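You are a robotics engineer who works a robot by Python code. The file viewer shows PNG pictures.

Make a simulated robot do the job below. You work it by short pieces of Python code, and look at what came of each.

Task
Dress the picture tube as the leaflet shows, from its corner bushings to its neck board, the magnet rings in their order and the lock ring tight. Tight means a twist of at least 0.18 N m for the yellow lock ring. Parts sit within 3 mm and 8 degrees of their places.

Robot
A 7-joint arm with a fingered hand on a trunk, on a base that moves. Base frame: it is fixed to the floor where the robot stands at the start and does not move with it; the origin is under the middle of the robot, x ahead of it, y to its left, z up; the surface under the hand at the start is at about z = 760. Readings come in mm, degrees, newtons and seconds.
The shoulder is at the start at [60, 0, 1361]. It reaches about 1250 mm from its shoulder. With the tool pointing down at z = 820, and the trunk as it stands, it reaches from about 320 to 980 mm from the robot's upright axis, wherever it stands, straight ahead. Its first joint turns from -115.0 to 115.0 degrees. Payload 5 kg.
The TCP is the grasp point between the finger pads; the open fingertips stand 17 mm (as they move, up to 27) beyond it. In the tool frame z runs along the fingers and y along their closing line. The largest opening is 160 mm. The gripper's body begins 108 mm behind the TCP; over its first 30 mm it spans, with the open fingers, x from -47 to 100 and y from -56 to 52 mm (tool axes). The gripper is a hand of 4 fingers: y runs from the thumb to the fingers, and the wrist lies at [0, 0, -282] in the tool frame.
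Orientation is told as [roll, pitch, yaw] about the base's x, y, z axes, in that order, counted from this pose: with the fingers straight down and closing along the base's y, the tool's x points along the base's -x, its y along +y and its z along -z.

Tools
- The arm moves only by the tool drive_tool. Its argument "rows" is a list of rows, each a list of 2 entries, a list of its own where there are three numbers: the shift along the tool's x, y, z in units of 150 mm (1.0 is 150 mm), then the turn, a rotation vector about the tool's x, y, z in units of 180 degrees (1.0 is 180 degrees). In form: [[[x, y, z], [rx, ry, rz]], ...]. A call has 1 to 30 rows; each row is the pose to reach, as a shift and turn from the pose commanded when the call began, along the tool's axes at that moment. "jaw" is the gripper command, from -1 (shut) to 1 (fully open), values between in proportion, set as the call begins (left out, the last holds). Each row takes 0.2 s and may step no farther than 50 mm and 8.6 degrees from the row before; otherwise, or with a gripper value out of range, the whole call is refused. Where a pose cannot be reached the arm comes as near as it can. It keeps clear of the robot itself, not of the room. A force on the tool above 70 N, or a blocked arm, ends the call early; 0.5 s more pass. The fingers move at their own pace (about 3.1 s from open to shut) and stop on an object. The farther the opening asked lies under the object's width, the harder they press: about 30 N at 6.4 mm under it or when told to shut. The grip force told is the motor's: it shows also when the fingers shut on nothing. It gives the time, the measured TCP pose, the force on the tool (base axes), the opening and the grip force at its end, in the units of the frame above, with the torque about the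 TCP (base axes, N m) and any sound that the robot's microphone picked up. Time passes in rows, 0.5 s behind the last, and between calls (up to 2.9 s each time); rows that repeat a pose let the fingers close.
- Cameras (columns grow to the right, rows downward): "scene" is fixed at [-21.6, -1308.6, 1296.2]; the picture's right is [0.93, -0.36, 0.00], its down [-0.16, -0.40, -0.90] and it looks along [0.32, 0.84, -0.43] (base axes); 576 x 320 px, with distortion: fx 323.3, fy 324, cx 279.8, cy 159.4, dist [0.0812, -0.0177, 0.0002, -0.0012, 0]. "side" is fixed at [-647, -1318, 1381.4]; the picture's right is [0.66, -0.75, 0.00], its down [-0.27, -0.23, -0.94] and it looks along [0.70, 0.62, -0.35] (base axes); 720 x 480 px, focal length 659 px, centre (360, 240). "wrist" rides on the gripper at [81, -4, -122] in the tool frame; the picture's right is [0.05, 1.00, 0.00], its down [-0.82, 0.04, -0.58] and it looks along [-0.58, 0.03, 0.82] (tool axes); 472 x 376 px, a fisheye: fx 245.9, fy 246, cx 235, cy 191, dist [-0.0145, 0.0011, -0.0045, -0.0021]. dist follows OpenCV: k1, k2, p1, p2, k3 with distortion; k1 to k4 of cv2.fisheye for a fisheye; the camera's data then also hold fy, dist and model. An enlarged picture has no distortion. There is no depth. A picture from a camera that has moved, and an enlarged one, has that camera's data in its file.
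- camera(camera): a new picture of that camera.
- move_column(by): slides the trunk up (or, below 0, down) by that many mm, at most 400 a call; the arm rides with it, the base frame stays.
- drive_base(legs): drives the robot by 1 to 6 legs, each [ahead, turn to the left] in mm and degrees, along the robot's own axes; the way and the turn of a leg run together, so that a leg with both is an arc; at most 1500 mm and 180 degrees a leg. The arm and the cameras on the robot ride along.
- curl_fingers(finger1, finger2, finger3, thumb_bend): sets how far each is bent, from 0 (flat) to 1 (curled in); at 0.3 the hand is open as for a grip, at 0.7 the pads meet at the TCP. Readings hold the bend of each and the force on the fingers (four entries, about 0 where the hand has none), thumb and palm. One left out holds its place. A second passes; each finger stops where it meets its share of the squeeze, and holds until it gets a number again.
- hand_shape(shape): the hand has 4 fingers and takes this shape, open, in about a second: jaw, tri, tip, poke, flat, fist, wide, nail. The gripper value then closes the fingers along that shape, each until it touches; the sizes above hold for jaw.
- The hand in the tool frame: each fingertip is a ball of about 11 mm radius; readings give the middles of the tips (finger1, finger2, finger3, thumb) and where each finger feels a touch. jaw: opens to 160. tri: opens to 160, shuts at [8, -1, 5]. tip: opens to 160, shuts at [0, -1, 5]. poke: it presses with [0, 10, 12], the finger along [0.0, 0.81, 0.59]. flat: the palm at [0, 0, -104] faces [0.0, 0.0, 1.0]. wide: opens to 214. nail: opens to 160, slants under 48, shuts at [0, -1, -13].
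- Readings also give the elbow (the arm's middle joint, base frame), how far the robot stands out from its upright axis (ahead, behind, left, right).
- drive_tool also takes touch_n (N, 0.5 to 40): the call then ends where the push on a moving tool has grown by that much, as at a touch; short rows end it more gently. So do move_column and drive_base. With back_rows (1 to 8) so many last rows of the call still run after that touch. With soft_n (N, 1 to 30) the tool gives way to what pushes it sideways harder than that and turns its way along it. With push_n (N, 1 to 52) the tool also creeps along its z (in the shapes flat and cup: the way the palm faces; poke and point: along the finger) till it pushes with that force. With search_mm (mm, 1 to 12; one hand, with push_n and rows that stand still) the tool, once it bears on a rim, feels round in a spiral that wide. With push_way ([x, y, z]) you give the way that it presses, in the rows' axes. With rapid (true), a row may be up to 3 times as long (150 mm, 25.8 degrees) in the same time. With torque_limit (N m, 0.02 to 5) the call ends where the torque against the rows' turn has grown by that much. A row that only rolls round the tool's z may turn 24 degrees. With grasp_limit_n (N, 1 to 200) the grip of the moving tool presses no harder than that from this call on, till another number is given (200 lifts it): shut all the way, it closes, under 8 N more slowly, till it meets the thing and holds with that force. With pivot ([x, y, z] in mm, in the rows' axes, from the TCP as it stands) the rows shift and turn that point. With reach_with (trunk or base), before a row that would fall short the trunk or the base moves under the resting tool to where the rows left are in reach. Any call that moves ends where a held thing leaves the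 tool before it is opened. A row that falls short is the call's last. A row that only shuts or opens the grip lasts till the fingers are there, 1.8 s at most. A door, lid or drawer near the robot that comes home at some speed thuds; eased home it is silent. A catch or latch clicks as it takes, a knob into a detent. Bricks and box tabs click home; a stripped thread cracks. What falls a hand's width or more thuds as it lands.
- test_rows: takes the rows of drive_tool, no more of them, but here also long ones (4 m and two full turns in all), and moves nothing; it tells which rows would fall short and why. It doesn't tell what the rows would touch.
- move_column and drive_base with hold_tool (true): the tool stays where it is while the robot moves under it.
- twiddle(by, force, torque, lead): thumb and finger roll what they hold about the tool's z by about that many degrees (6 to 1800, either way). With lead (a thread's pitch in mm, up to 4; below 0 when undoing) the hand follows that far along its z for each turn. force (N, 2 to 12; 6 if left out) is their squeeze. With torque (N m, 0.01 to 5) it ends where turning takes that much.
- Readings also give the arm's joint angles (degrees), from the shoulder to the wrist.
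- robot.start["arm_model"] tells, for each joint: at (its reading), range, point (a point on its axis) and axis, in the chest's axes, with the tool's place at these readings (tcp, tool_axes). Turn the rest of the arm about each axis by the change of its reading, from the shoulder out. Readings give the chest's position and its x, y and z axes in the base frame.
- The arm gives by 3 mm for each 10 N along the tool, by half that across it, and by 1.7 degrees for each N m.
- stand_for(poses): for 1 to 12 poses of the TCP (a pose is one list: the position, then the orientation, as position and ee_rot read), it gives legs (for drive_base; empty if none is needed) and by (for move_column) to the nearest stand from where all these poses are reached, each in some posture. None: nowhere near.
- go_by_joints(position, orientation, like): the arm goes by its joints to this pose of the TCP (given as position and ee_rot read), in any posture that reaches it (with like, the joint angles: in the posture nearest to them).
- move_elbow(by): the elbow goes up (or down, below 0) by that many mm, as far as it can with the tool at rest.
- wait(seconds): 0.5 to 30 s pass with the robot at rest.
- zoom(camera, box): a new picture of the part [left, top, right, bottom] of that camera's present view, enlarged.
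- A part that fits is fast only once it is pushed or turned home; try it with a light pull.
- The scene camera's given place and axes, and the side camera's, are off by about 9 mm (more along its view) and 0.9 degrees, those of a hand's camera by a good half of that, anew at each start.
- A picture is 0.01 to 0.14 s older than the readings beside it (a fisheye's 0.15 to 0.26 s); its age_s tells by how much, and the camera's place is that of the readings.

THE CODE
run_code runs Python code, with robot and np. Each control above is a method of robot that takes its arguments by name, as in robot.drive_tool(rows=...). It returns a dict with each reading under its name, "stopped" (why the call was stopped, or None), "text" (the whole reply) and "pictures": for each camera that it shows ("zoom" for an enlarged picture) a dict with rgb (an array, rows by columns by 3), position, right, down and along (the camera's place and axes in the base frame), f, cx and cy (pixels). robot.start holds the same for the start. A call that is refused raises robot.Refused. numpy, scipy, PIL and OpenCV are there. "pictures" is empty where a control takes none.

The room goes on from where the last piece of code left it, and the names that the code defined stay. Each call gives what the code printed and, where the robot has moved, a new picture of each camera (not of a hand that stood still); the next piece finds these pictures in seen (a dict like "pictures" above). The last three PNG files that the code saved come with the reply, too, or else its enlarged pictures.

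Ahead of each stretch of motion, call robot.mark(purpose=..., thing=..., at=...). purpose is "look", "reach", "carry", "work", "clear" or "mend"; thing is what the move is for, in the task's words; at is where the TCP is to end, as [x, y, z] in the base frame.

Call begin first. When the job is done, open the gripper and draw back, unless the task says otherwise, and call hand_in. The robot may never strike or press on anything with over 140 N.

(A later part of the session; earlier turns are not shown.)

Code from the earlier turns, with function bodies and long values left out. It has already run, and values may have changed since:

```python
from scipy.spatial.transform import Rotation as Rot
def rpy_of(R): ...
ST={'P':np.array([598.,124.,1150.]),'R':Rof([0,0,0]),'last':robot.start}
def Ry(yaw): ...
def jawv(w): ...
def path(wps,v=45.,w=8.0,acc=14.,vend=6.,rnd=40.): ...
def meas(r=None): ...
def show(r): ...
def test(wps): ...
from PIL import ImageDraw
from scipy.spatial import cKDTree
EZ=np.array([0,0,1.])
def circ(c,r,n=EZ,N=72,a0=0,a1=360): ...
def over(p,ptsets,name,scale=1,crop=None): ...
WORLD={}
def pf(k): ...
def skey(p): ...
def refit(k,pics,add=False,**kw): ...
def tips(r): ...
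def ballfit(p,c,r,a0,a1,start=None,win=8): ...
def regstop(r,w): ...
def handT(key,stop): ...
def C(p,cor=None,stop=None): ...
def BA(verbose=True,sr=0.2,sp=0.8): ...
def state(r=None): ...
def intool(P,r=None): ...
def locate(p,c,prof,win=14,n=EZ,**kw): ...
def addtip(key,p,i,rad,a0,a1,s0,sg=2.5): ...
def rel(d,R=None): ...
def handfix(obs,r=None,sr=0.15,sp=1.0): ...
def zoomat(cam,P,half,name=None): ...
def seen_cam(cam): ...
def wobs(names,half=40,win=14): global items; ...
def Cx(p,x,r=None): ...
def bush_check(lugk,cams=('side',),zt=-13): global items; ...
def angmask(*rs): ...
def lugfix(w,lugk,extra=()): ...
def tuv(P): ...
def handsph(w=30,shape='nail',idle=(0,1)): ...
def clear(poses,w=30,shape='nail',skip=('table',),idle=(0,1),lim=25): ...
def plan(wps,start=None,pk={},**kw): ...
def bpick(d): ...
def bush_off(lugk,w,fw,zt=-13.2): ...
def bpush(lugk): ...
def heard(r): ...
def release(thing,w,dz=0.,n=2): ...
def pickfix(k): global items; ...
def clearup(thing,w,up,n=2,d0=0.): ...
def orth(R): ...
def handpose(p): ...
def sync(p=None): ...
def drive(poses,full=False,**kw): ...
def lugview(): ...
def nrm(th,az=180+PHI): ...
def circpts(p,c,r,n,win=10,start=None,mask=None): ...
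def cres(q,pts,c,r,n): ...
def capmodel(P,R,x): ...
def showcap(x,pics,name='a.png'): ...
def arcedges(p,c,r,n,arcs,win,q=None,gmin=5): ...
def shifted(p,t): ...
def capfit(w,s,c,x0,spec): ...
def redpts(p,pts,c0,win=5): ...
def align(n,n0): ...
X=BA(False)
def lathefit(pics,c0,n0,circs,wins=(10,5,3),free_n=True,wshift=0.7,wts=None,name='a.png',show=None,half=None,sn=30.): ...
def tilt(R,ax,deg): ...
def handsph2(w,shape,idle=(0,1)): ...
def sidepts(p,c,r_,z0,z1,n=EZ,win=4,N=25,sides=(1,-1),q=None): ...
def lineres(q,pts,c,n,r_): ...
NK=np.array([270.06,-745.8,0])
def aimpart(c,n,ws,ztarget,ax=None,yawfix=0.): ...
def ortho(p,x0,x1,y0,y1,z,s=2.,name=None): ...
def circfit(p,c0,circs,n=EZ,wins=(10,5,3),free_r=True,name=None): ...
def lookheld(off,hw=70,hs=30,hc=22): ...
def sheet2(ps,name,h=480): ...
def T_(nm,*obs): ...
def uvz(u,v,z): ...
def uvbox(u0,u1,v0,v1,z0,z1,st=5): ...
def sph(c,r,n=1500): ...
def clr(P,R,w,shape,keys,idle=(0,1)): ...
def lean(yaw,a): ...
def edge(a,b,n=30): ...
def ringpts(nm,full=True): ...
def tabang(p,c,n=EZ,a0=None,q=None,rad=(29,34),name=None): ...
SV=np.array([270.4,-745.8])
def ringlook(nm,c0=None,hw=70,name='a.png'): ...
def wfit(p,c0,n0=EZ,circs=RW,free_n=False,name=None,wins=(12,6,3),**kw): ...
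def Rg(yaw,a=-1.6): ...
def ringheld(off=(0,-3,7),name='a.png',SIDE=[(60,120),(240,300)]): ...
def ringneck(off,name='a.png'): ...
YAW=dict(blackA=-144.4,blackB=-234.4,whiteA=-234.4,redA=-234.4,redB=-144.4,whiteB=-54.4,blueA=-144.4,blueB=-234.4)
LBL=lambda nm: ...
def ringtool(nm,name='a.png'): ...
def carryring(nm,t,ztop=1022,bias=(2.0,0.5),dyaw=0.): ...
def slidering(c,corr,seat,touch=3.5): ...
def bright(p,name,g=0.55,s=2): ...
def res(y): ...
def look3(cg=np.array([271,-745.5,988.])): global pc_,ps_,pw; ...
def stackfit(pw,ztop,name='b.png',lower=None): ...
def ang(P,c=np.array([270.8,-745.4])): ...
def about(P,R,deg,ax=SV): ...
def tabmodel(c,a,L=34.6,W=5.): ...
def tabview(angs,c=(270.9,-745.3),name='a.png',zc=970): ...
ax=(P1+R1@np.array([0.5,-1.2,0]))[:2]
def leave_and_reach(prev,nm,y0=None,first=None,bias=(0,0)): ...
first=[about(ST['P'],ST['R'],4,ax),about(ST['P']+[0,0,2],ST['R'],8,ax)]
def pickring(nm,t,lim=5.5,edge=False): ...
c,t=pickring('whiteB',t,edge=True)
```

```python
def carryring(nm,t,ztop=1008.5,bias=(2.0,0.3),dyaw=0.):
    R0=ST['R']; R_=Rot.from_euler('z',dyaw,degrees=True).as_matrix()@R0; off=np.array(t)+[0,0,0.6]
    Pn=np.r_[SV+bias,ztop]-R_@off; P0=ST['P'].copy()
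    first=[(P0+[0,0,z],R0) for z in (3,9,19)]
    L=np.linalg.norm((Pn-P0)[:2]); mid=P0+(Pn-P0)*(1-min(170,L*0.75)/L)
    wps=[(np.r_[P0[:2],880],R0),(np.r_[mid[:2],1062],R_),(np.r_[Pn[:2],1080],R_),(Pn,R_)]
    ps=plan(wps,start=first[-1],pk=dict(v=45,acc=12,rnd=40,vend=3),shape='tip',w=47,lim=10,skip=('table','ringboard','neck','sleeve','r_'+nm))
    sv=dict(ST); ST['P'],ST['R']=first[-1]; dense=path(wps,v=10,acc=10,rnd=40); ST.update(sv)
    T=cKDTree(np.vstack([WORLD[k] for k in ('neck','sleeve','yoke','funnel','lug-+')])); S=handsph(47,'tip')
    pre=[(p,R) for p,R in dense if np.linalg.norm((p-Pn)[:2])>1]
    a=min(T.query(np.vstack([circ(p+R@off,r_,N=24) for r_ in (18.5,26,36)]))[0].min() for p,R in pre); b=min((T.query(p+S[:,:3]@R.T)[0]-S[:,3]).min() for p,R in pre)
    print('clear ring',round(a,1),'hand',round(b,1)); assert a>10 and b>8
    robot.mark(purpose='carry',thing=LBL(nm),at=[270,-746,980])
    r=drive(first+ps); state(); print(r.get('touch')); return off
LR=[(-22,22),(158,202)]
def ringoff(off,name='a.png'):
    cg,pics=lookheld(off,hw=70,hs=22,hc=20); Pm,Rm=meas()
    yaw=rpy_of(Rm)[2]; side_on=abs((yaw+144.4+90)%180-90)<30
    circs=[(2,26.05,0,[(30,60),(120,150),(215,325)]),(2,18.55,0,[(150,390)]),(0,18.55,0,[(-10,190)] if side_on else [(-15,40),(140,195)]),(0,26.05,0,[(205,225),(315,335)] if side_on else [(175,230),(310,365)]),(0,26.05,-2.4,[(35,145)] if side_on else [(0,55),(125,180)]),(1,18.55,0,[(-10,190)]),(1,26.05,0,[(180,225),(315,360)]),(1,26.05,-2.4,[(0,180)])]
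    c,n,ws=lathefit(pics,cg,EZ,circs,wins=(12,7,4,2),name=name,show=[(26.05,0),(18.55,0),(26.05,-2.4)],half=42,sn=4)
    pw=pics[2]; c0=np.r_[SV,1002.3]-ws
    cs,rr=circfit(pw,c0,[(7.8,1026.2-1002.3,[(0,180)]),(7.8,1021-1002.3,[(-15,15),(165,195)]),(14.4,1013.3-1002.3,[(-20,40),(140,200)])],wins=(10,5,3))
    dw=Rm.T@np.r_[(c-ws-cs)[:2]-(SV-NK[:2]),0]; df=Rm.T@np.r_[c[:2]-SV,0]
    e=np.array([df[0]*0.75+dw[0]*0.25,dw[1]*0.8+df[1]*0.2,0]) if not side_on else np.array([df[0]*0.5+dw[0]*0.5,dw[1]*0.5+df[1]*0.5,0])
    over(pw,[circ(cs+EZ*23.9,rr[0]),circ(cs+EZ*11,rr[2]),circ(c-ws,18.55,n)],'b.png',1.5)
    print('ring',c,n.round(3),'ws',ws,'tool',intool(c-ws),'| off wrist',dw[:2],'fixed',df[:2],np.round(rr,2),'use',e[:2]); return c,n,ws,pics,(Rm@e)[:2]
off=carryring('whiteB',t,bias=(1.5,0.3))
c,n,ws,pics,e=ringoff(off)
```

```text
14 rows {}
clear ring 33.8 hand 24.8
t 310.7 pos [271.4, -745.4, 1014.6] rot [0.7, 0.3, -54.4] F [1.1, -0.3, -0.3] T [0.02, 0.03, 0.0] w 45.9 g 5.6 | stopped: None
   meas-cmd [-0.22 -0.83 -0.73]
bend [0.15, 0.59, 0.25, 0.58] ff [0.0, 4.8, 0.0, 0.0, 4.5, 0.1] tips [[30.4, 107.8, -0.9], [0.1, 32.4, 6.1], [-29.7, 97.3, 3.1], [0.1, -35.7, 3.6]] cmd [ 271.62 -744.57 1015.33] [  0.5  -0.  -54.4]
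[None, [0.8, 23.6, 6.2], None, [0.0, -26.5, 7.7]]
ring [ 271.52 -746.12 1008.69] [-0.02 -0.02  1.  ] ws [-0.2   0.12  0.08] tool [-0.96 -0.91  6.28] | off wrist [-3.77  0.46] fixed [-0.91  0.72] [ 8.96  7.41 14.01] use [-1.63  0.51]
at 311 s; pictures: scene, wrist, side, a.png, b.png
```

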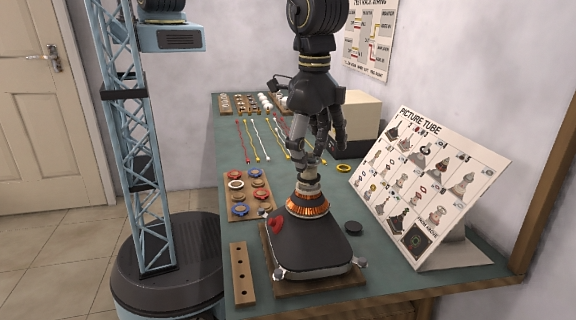

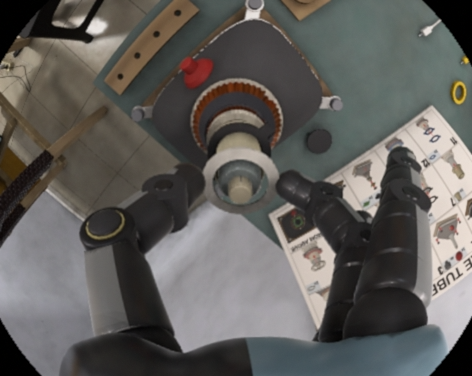

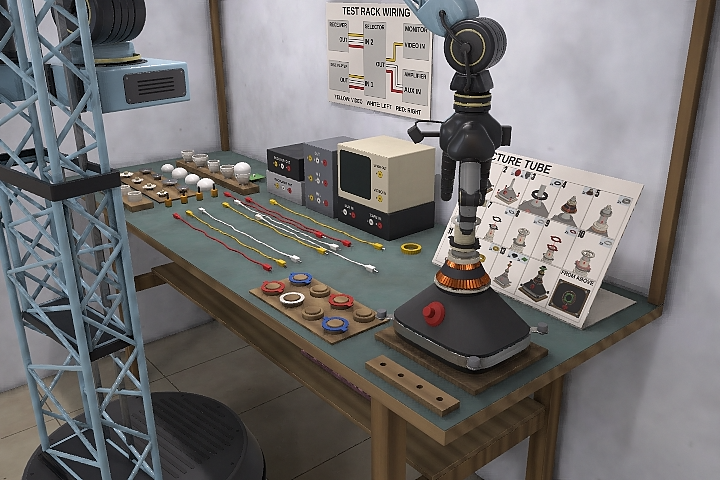

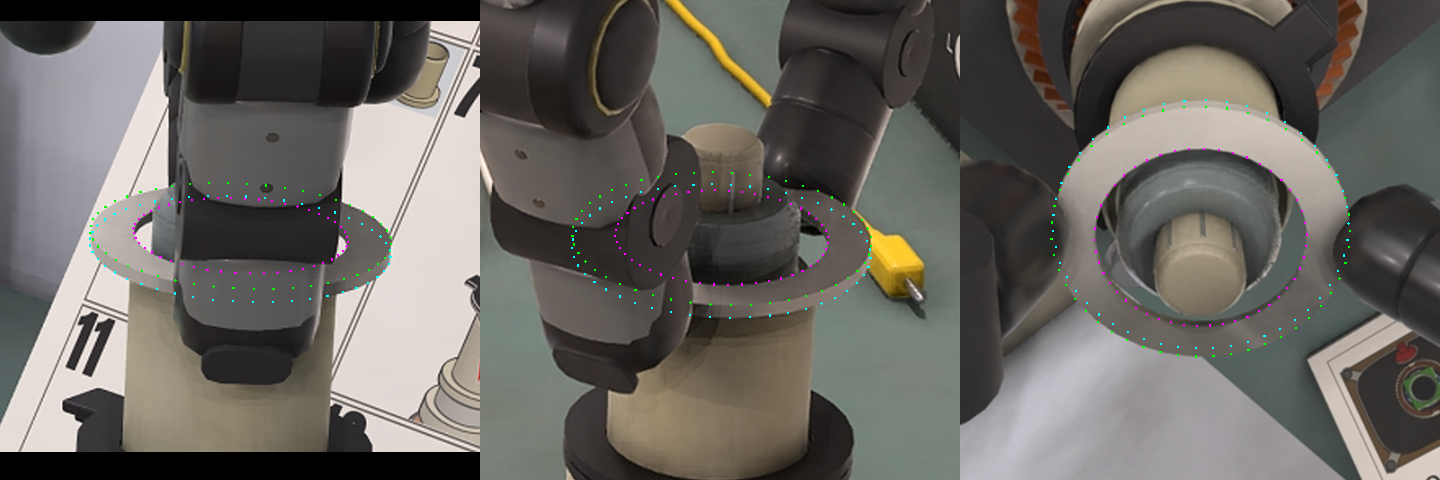

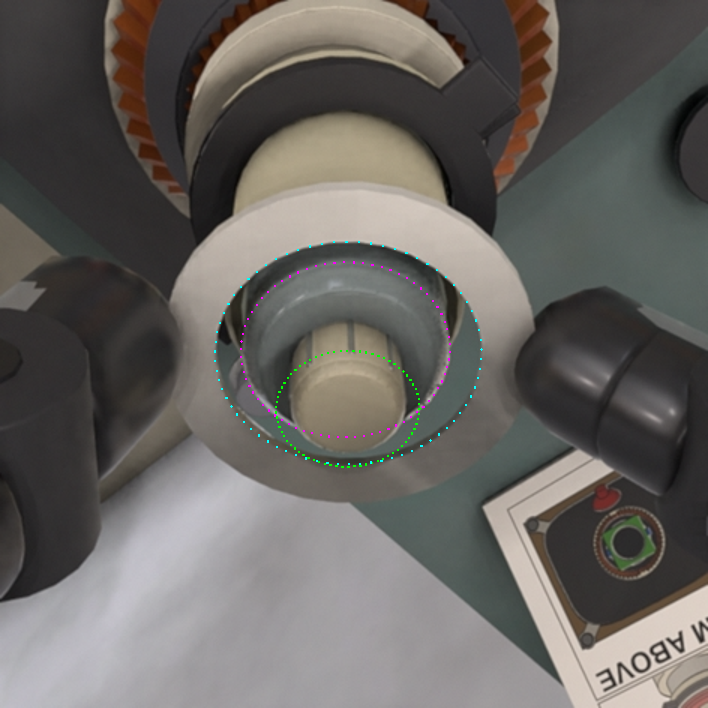

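```python
def slidering(c,corr,seat,touch=1.6):
    P1=ST['P']+np.r_[corr,0]; R1=ST['R']; D=c[2]-seat-0.8; e=c[2]-2.4-1002.3
    dz=[max(0.5,e-2.2),max(1.2,e-0.8),e+0.6,e+2,e+3.6,e+6]
    while dz[-1]+5<D-3: dz.append(dz[-1]+5)
    dz+=[D-2,D]
    r=drive([(P1+[0.012*max(0,d_-e),0.008*max(0,d_-e),-d_],R1) for d_ in dz],touch_n=touch); state(); print(r.get('touch')); return r
r=slidering(c,np.array([-0.8,0.4]),971.5)
look3(np.array([271,-745.5,985.]))
```

```text
t 314.0 pos [271.2, -744.4, 979.0] rot [0.5, 0.2, -54.3] F [0.4, -0.1, 0.7] T [0.0, 0.0, -0.02] w 45.6 g 5.3 | stopped: stopped in row 12: the force on the tool changed by as much as was asked; the commanded pose now lies on the row's line, as far along as the tool got
   meas-cmd [-0.01 -0.49 -0.  ]
bend [0.15, 0.59, 0.25, 0.58] ff [0.1, 5.5, 0.1, 0.1, 4.4, 0.0] tips [[30.4, 107.8, -0.9], [0.1, 32.4, 6.1], [-29.7, 97.3, 3.1], [0.1, -35.7, 3.6]] cmd [ 271.21 -743.91  979.  ] [  0.5  -0.  -54.4]
[None, [-0.2, 25.3, 5.9], None, [0.3, -26.2, 7.3]]
at 314 s; pictures: scene, wrist, side, a.png
```

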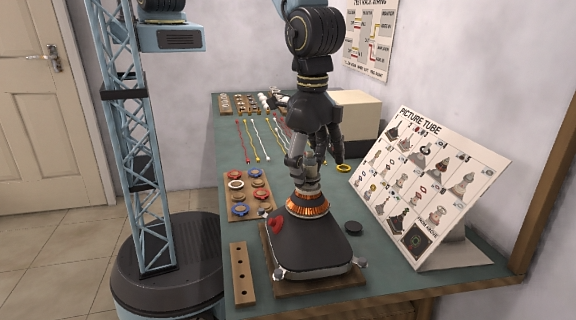

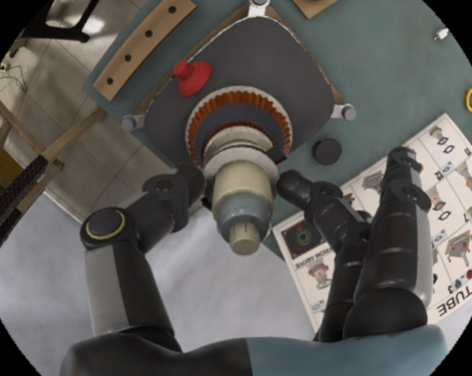

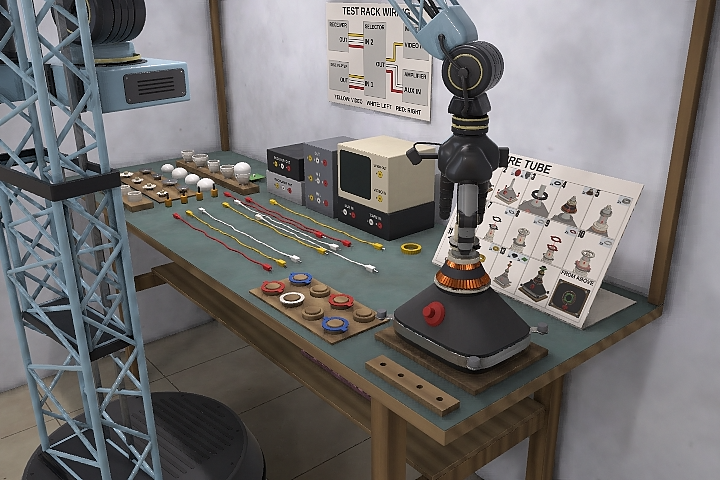

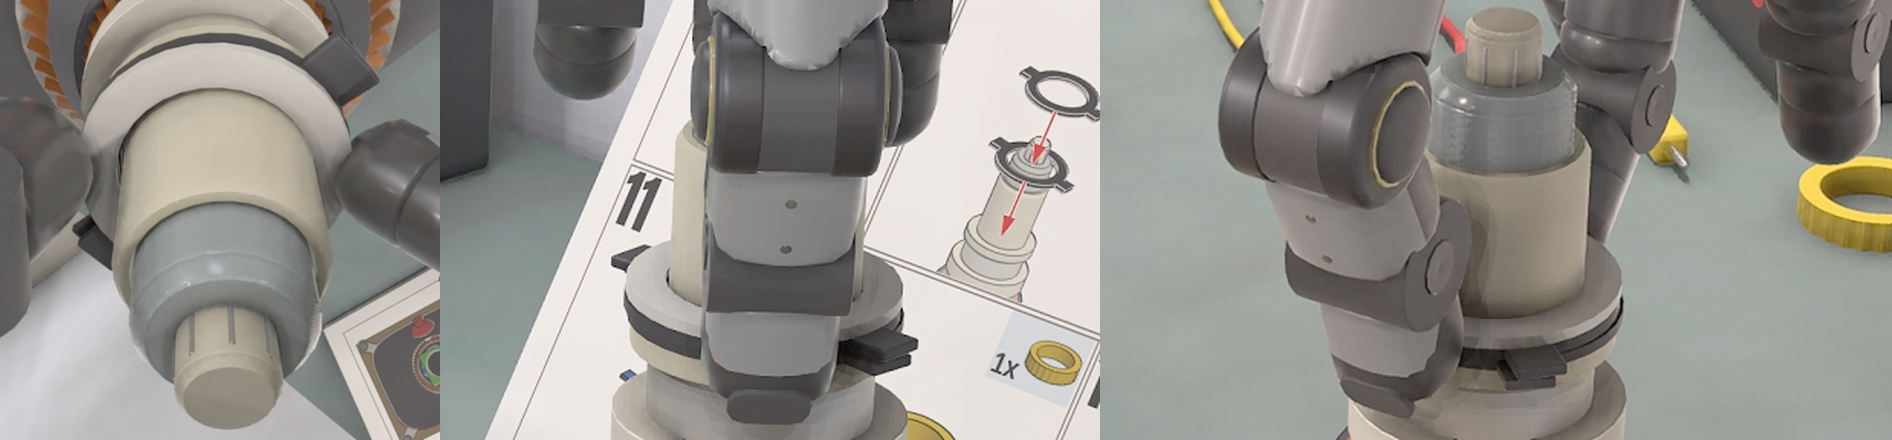

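```python
leave_and_reach('whiteB','redB',bias=(0.3,0.3))
c,t=ringtool('redB',name='b.png'); a,b=tabview([(966.7,-3),(969.1,2),(971.5,90)])
```

```text
12 rows {}
t 316.7 pos [271.3, -744.8, 1053.7] rot [-0.2, 0.1, -54.3] F [-0.1, -0.3, 0.4] T [0.01, 0.02, -0.03] w 61.9 g 0.0 | stopped: None
   meas-cmd [ 0.09 -0.89 -2.3 ]
t 319.5 pos [249.9, -467.8, 804.6] rot [0.3, 0.2, -54.4] F [0.1, -0.3, -0.9] T [0.0, -0.01, 0.03] w 61.9 g 0.0 | stopped: None
   meas-cmd [-0.35  1.22  1.58]
bend [0.02, 0.55, 0.02, 0.55] ff [0.1, 0.0, 0.1, 0.0, 0.1, 0.1] tips [[30.0, 123.0, -12.6], [0.0, 41.2, 6.1], [-29.7, 123.9, -15.4], [-0.3, -44.3, 3.7]] cmd [ 250.25 -469.02  803.02] [  0.5  -0.  -54.4]
redB [ 247.82 -471.29  779.16] in tool [-2.84 -4.28 28.02]
at 320 s; pictures: scene, wrist, side, b.png, a.png
```

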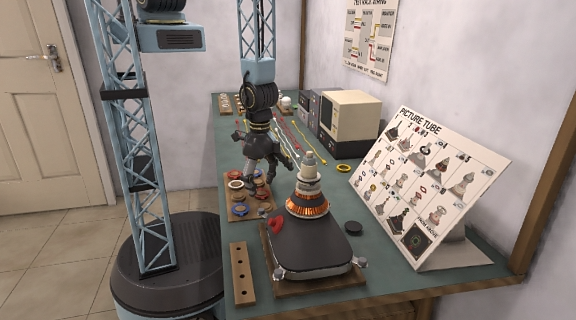

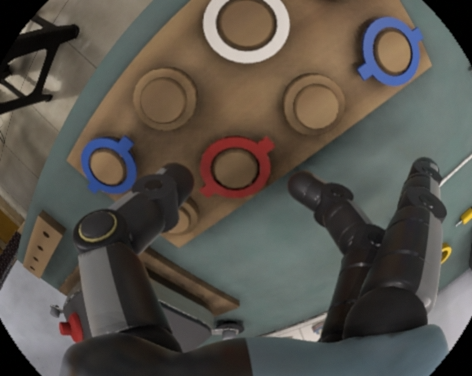

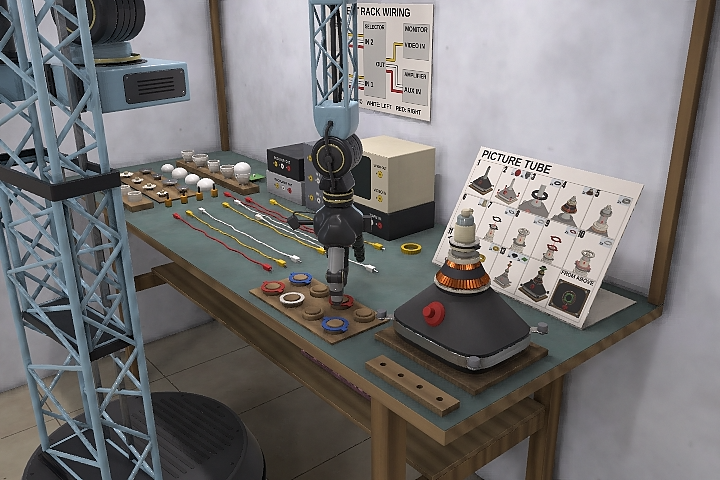

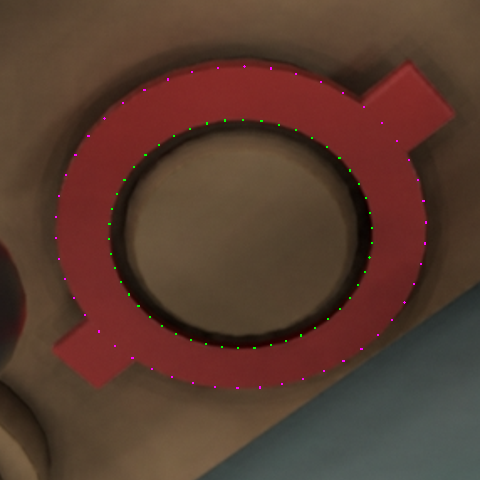

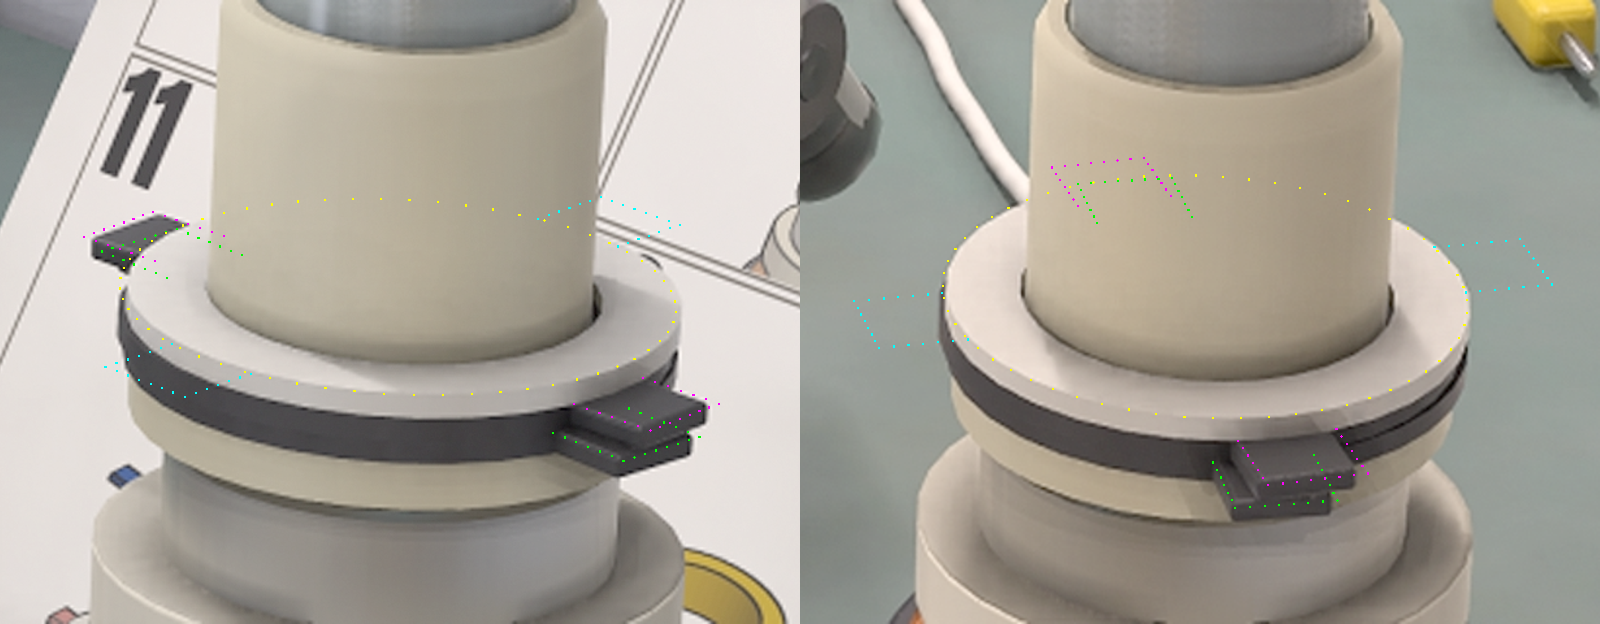

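```python
def gripok(t):
    r=ST['last']; return r['finger forces'][1]>3 and 44<r['grip_width']<49 and abs(t[0])<2.3 and 5<t[2]<7.6
def ringoff(off,name='a.png'):
    cg,pics=lookheld(off,hw=70,hs=22,hc=20); Pm,Rm=meas()
    yaw=rpy_of(Rm)[2]; side_on=abs((yaw+144.4+90)%180-90)<30
    circs=[(2,26.05,0,[(30,60),(120,150),(215,325)]),(2,18.55,0,[(150,390)]),(0,18.55,0,[(-10,190)] if side_on else [(-15,40),(140,195)]),(0,26.05,0,[(205,225),(315,335)] if side_on else [(175,230),(310,365)]),(0,26.05,-2.4,[(35,145)] if side_on else [(0,55),(125,180)]),(1,18.55,0,[(-10,190)]),(1,26.05,0,[(180,225),(315,360)]),(1,26.05,-2.4,[(0,180)])]
    c,n,ws=lathefit(pics,cg,EZ,circs,wins=(12,7,4,2),name=name,show=[(26.05,0),(18.55,0),(26.05,-2.4)],half=42,sn=4)
    pw=pics[2]; c0=np.r_[NK[:2],1002.3]-ws
    cs,rr=circfit(pw,c0,[(7.5,1026.2-1002.3,[(-10,50),(130,190)]),(7.5,1021-1002.3,[(-15,15),(165,195)]),(14.2,1013.3-1002.3,[(-20,40),(140,200)])],wins=(8,4,2),free_r=False)
    dw=Rm.T@np.r_[(c-ws-cs)[:2]-(SV-NK[:2]),0]; df=Rm.T@np.r_[c[:2]-SV,0]
    e=np.array([df[0],dw[1]*0.7+df[1]*0.3,0]) if not side_on else np.array([df[0]*0.7+dw[0]*0.3,dw[1]*0.5+df[1]*0.5,0])
    over(pw,[circ(cs+EZ*23.9,rr[0]),circ(cs+EZ*11,rr[2]),circ(c-ws,18.55,n)],'b.png',1.5)
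    print('ring',c,n.round(3),'ws',ws,'tool',intool(c-ws),'| off wrist',dw[:2],'fixed',df[:2],'use',e[:2],'base',(Rm@e)[:2],'tabs',tabang(pw,c-ws,n)); return c,n,ws,pics,(Rm@e)[:2]
c,t=pickring('redB',t)
if gripok(t):
    off=carryring('redB',t,bias=(0.8,0.6)); c,n,ws,pics,e=ringoff(off)
```

```text
t 321.5 pos [248.1, -473.4, 785.1] rot [0.3, 0.1, -54.4] F [0.2, 0.6, 1.8] T [0.0, 0.0, -0.01] w 62.4 g 0.0 | stopped: stopped in row 7: the force on the tool changed by as much as was asked; the commanded pose now lies on the row's line, as far along as the tool got
   meas-cmd [-1.95 -0.74  0.  ]
bend [0.02, 0.55, 0.02, 0.55] ff [0.1, 0.8, 0.0, 0.0, 0.4, 0.0] tips [[30.0, 123.0, -12.6], [0.0, 41.2, 6.1], [-29.7, 123.9, -15.4], [-0.3, -44.3, 3.7]] cmd [ 250.05 -472.66  785.1 ] [  0.5  -0.  -54.4]
[None, [-0.7, 41.7, 19.4], None, [-3.2, -48.5, 18.3]]
redB [ 246.42 -470.67  779.47] in tool [2.32 0.38 6.02]
NOT CLOSED
at 321 s; pictures: scene, wrist, side, a.png
```

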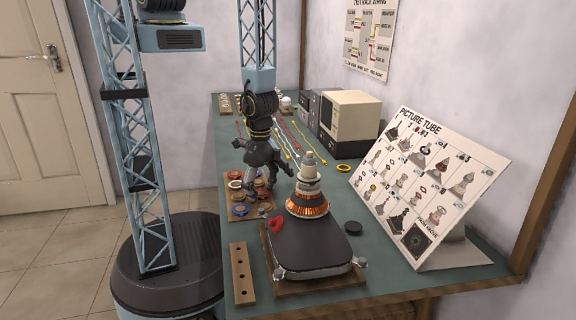

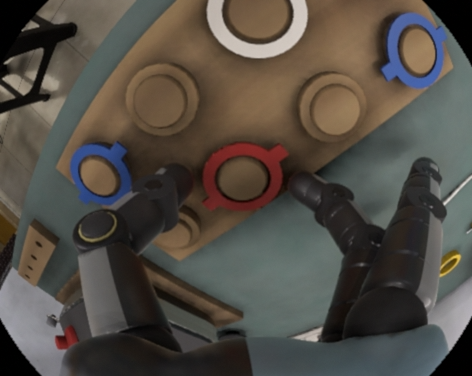

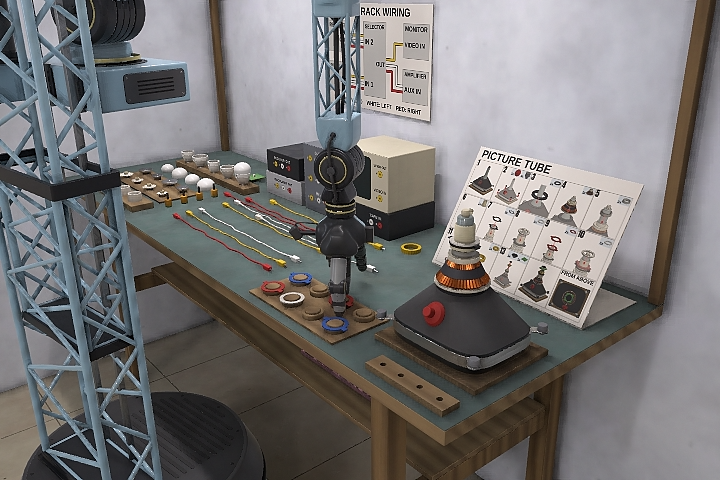

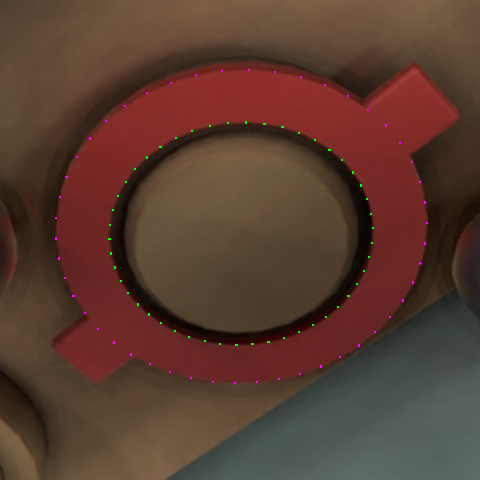

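```python
def closering(nm,t,lim=5.5,k=0.6):
    Pm,Rm=meas(); d=Rm@np.array([t[0],t[1]+1.5,0])*k; g=rel(np.r_[d[:2],0])
    r=drive([g]*4,jaw=-1,grasp_limit_n=lim); state(); print(r.get('touch')); return ringtool(nm)
c,t=closering('redB',t)
if gripok(t):
    off=carryring('redB',t,bias=(0.8,0.6)); c,n,ws,pics,e=ringoff(off)
```

```text
t 322.7 pos [249.3, -470.1, 784.0] rot [0.2, 0.1, -54.4] F [-0.4, 0.1, 4.8] T [-0.05, 0.06, -0.02] w 45.6 g 5.5 | stopped: None
['mean force: [-0.35, -0.44, 4.15]']
   meas-cmd [-0.86  0.78 -1.1 ]
bend [0.03, 0.58, 0.02, 0.58] ff [0.1, 3.0, 0.1, 0.0, 4.6, 0.0] tips [[29.9, 122.6, -11.4], [0.3, 33.6, 7.3], [-29.9, 124.3, -14.4], [-0.2, -36.7, 4.2]] cmd [ 250.16 -470.88  785.1 ] [  0.5  -0.  -54.4]
[None, [-0.5, 27.7, 13.1], None, [-1.6, -36.1, 15.6]]
redB [ 247.97 -471.68  777.67] in tool [-0.19 -0.89  6.56]
at 323 s; pictures: scene, wrist, side, a.png
```

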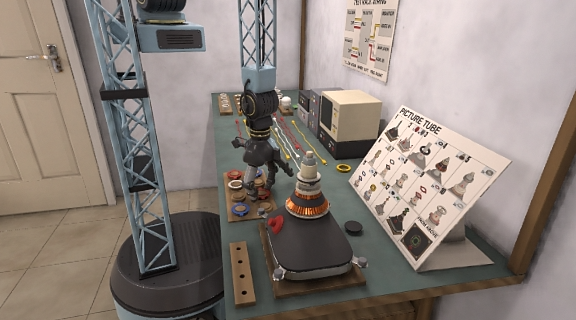

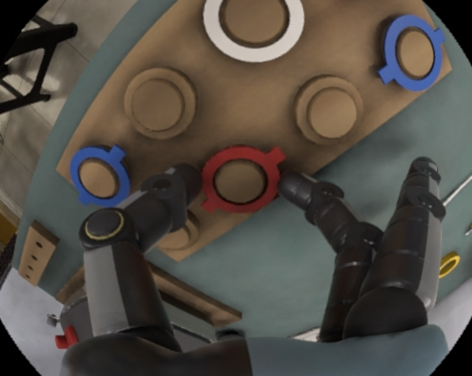

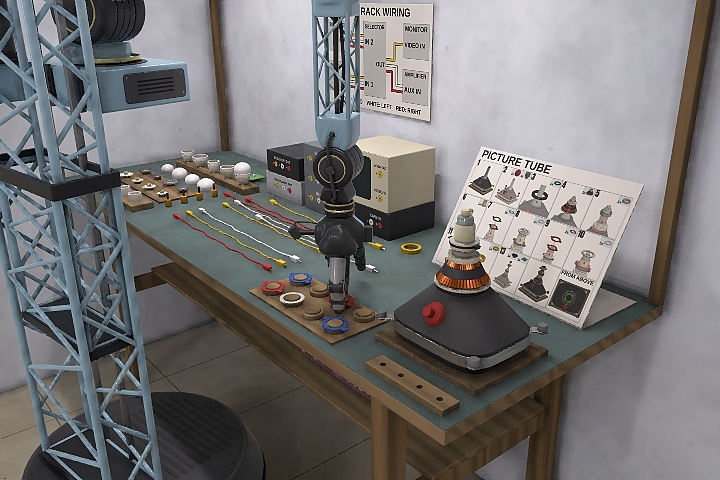

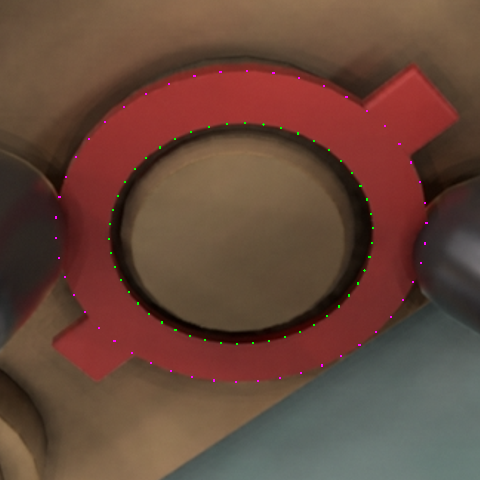

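```python
off=carryring('redB',t,bias=(0.8,0.6)); c,n,ws,pics,e=ringoff(off)
```

```text
15 rows {}
clear ring 33.6 hand 30.9
t 326.8 pos [270.9, -744.7, 1015.4] rot [0.4, 0.3, -54.4] F [0.6, -0.9, -1.1] T [0.01, -0.05, 0.05] w 45.2 g 5.3 | stopped: None
   meas-cmd [-0.86 -0.13 -0.26]
bend [0.24, 0.59, 0.24, 0.58] ff [0.0, 4.9, 0.0, 0.1, 4.7, 0.0] tips [[29.9, 98.5, 3.2], [0.5, 32.1, 5.6], [-29.8, 98.0, 2.6], [-0.2, -36.7, 4.2]] cmd [ 271.76 -744.57 1015.66] [  0.5   0.  -54.4]
[None, [-0.5, 24.2, 6.1], None, [0.2, -27.5, 6.3]]
ring [ 269.65 -745.69 1008.5 ] [-0.03 -0.03  1.  ] ws [-0.24 -0.82 -0.13] tool [-0.33 -1.44  6.92] | off wrist [ 0.83 -1.88] fixed [ 0.52 -0.54] use [ 0.52 -1.48] base [-1.51 -0.43] tabs [(np.float64(62.9), np.float64(1.0)), (np.float64(120.7), np.float64(0.0))]
at 327 s; pictures: scene, wrist, side, a.png, b.png
```

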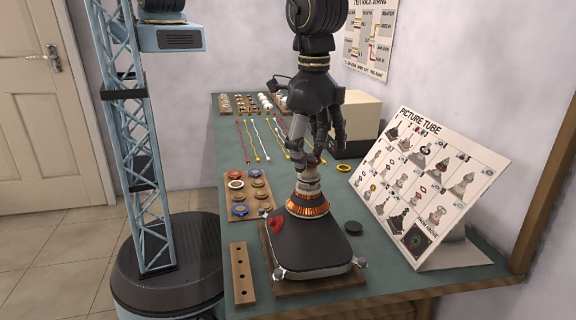

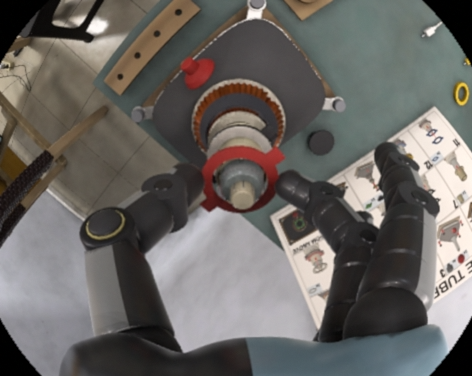

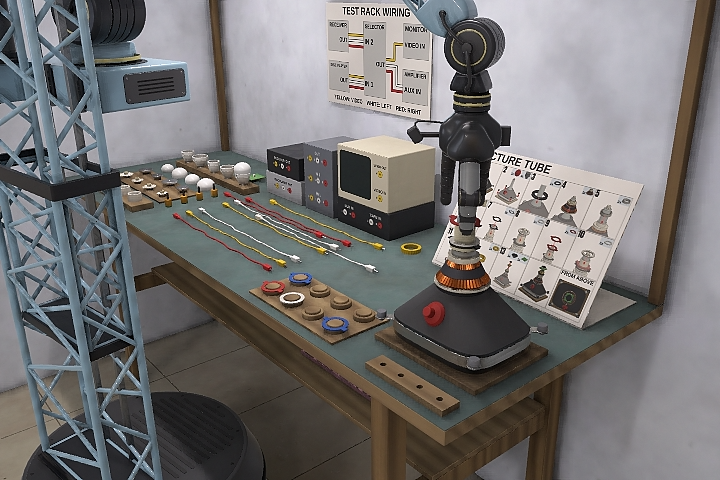

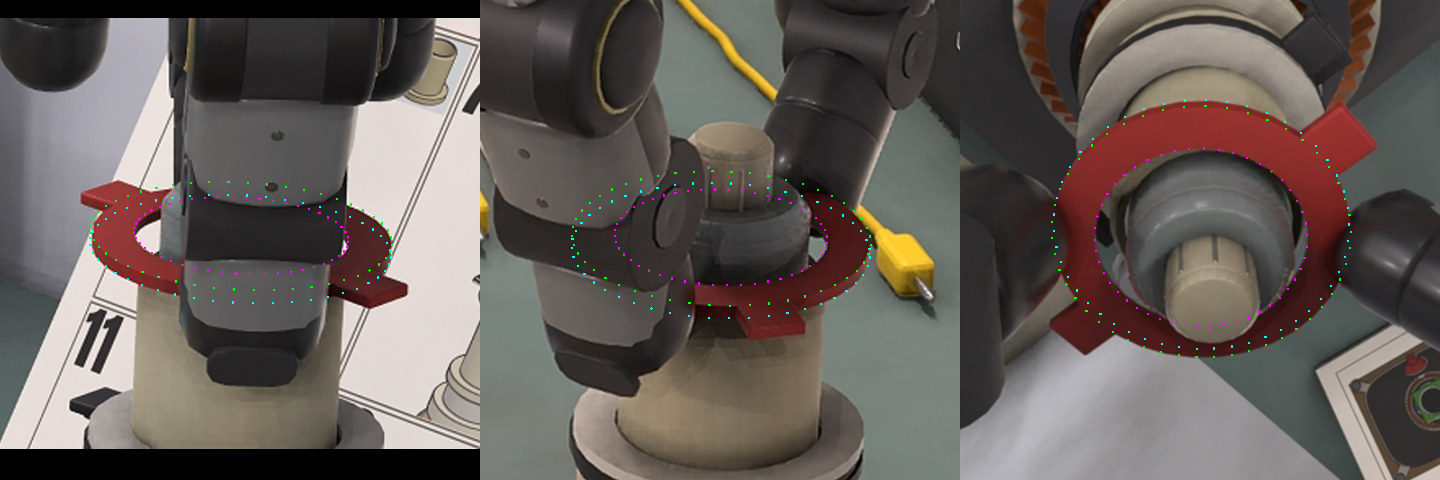

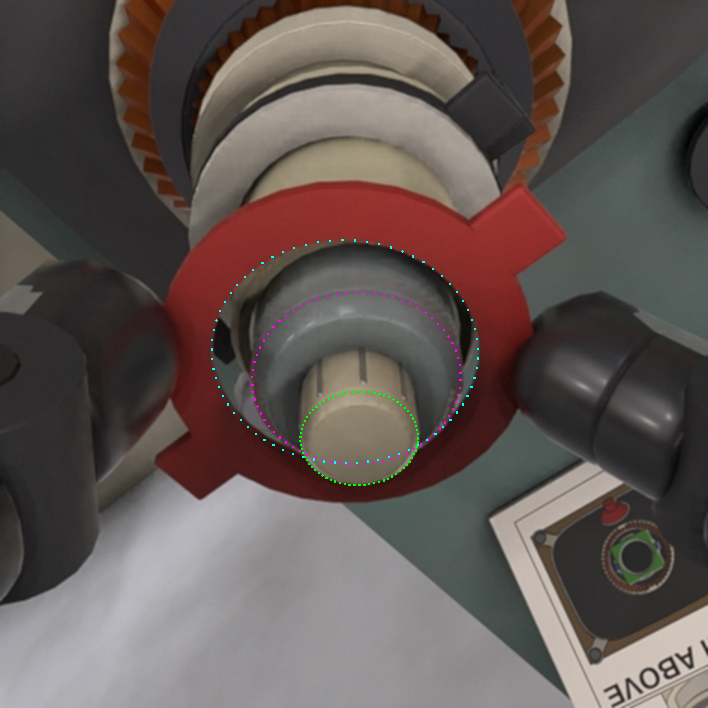

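```python
r=slidering(c,-e*0.7,973.9)
look3(np.array([271,-745.5,985.]))
```

```text
t 329.7 pos [272.8, -743.9, 981.5] rot [0.3, 0.3, -54.4] F [0.4, 0.4, 2.5] T [-0.06, 0.01, 0.02] w 44.7 g 5.6 | stopped: None
   meas-cmd [-0.37  0.12 -0.36]
bend [0.24, 0.6, 0.24, 0.59] ff [0.1, 4.1, 0.0, 0.0, 4.2, 0.1] tips [[29.9, 98.5, 3.2], [0.3, 31.5, 5.8], [-29.8, 98.0, 2.6], [0.1, -36.2, 4.0]] cmd [ 273.17 -744.02  981.86] [  0.5   0.  -54.4]
[None, [0.1, 23.3, 5.9], None, [-0.1, -28.4, 7.2]]
at 330 s; pictures: scene, wrist, side, a.png
```

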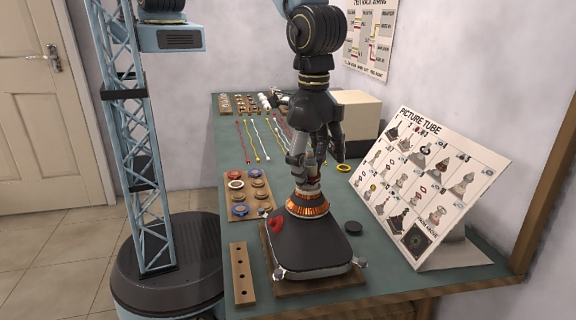

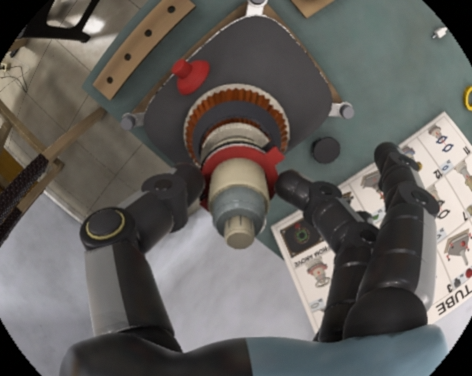

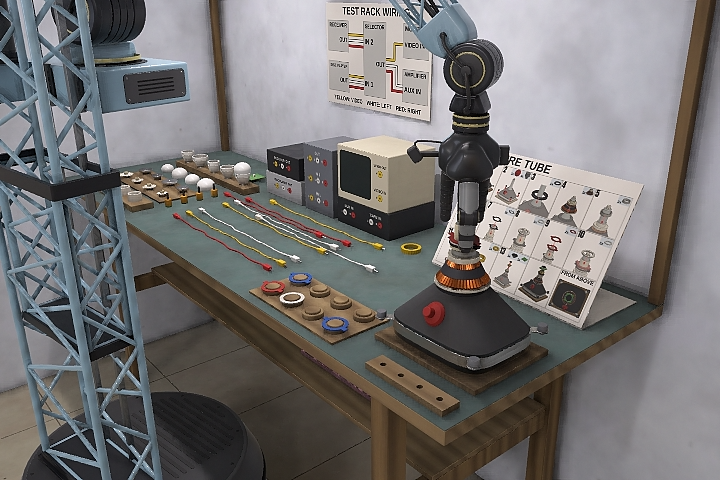

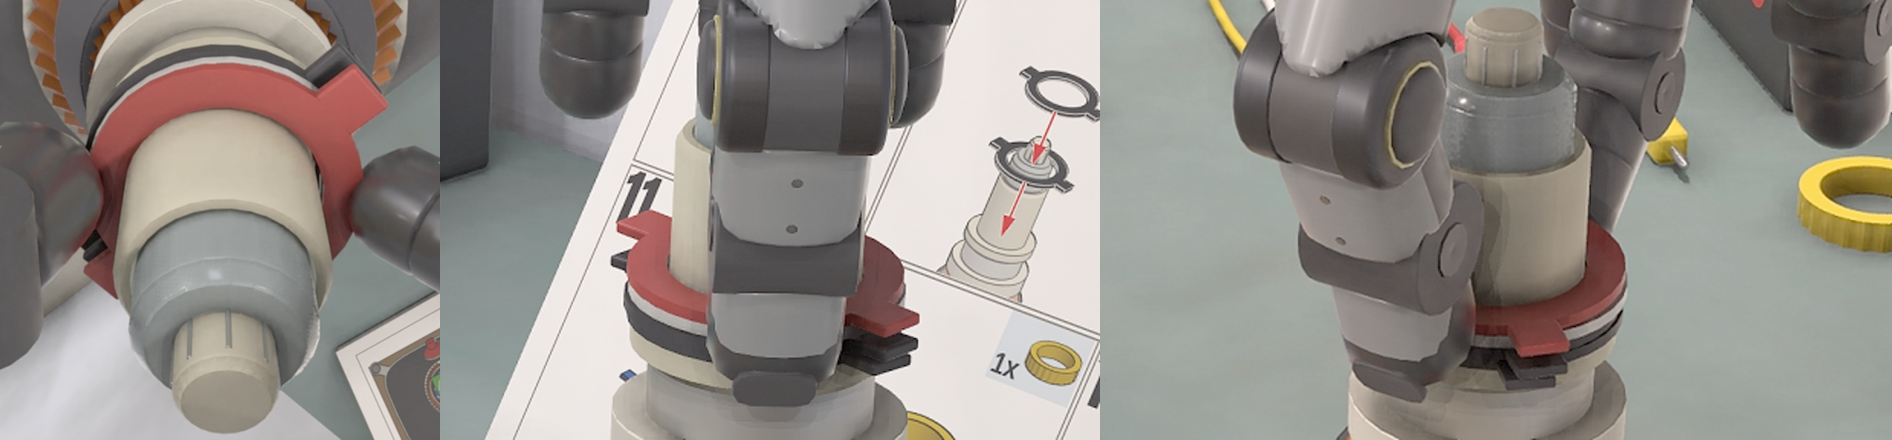

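```python
p=zoomat('side',[280,-230,765],50); im=ortho(p,150,420,-380,-100,765,2.5); d=ImageDraw.Draw(im)
for yaw,col in ((-54.4,'#00ff00'),(-46,'#ff00ff')):
    R_=Ry(yaw)
    for x in (30,-30):
        for y in (97,110,124):
            P=X['redA']+R_@np.array([x,y+2,0]); u,v=(P[0]-150)*2.5,(-100-P[1])*2.5; d.ellipse([u-28,v-28,u+28,v+28],outline=col)
    P=np.r_[X['redA'][:2],784.5]+R_@np.array([0,2,0]); print(yaw,clr(P,R_,62,'tip',['r_blueA','r_whiteA','r_blackA']))
im.save('a.png')
```

```text
-54.4 {'r_blueA': 6.4, 'r_whiteA': 14.7, 'r_blackA': 76.1}
-46 {'r_blueA': 13.2, 'r_whiteA': 8.8, 'r_blackA': 70.2}
at 330 s; pictures: a.png
```

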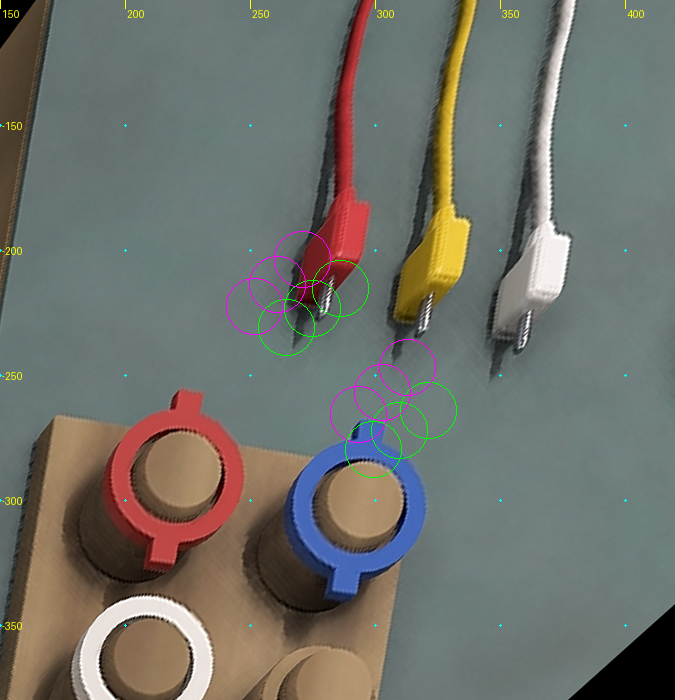

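```python
YAW['redA']=-234.4
wps=[(np.r_[X['redA'][:2],785],Rg(-234.4,-0.5))]
def leave_and_reach(prev,nm,y0=None,first=None,bias=(0,0)):
    y0=YAW[prev] if y0 is None else y0; y1=YAW[nm]; R1=Rg(y1,-0.5); tg=np.r_[X[nm][:2]+bias,803]+R1[:,1]*1.6
    first=first or [(ST['P']+[0,0,0.5],ST['R'])]*2; top=np.r_[ST['P'][:2],1056]
    mix=lambda t:Ry(y0+(y1-y0)*t); t0=min(0.15,25/max(abs(y1-y0),1))
    sv=dict(ST); ST['P'],ST['R']=first[-1]; up=path([(ST['P']+[0,0,18],Ry(y0)),(top,mix(t0))],acc=9,vend=30,rnd=10); ST.update(sv)
    wps=[(top+np.r_[(tg-top)[:2]*0.35,14],mix(t0+0.27)),(np.r_[(top+(tg-top)*0.85)[:2],990],mix(0.75)),(np.r_[tg[:2],870],R1),(tg,R1)]
    ps=plan(wps,start=(top,mix(t0)),pk=dict(v=45,acc=20,rnd=45,vend=4),shape='tip',w=62,lim=14,idle=(0,),skip=('table','ringboard','r_'+nm))
    sv=dict(ST); ST['P'],ST['R']=top,mix(t0); dense=path(wps,v=11,w=2,acc=20,rnd=45); ST.update(sv)
    cl=clear(dense,w=62,shape='tip',idle=(0,),skip=('table','ringboard','r_'+nm),lim=8); assert not cl,cl
    tx=test(up[-1:]+ps[::2]); assert 'every row' in tx,tx
    robot.mark(purpose='clear',thing=LBL(prev),at=top.round().tolist())
    r=drive(first+up,jaw=jawv(62))
    if r['stopped']: return
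    robot.mark(purpose='reach',thing=LBL(nm),at=[*tg[:2].round().tolist(),784])
    r=drive(ps); state()
    WORLD['r_'+prev]=ringpts(prev,False)
leave_and_reach('redB','redA',bias=(1.5,1.0))
c,t=ringtool('redA',name='b.png'); a,b=tabview([(966.7,-3),(969.1,1),(973.9,0)])
```

```text
23 rows {}
Traceback (most recent call last):
  File "code191", line 19, in <module>
    leave_and_reach('redB','redA',bias=(1.5,1.0))
    ~~~~~~~~~~~~~~~^^^^^^^^^^^^^^^^^^^^^^^^^^^^^^
  File "code191", line 12, in leave_and_reach
    tx=test(up[-1:]+ps[::2]); assert 'every row' in tx,tx
                                     ^^^^^^^^^^^^^^^^^
AssertionError: would fall short: row 13 (row 13: the arm would meet the robot's body; short by 22.0 mm and 1.0 degrees; another posture of the arm reaches the last pose; with reach_with the robot looks for a place from which the rows are in reach)
fingertips at the last pose, as now bent (base frame): [[139.0, -395.0, 801.0], [176.0, -331.0, 797.0], [104.0, -346.0, 801.0], [230.0, -292.0, 799.0]]
at 330 s; pictures: scene, wrist, side
```

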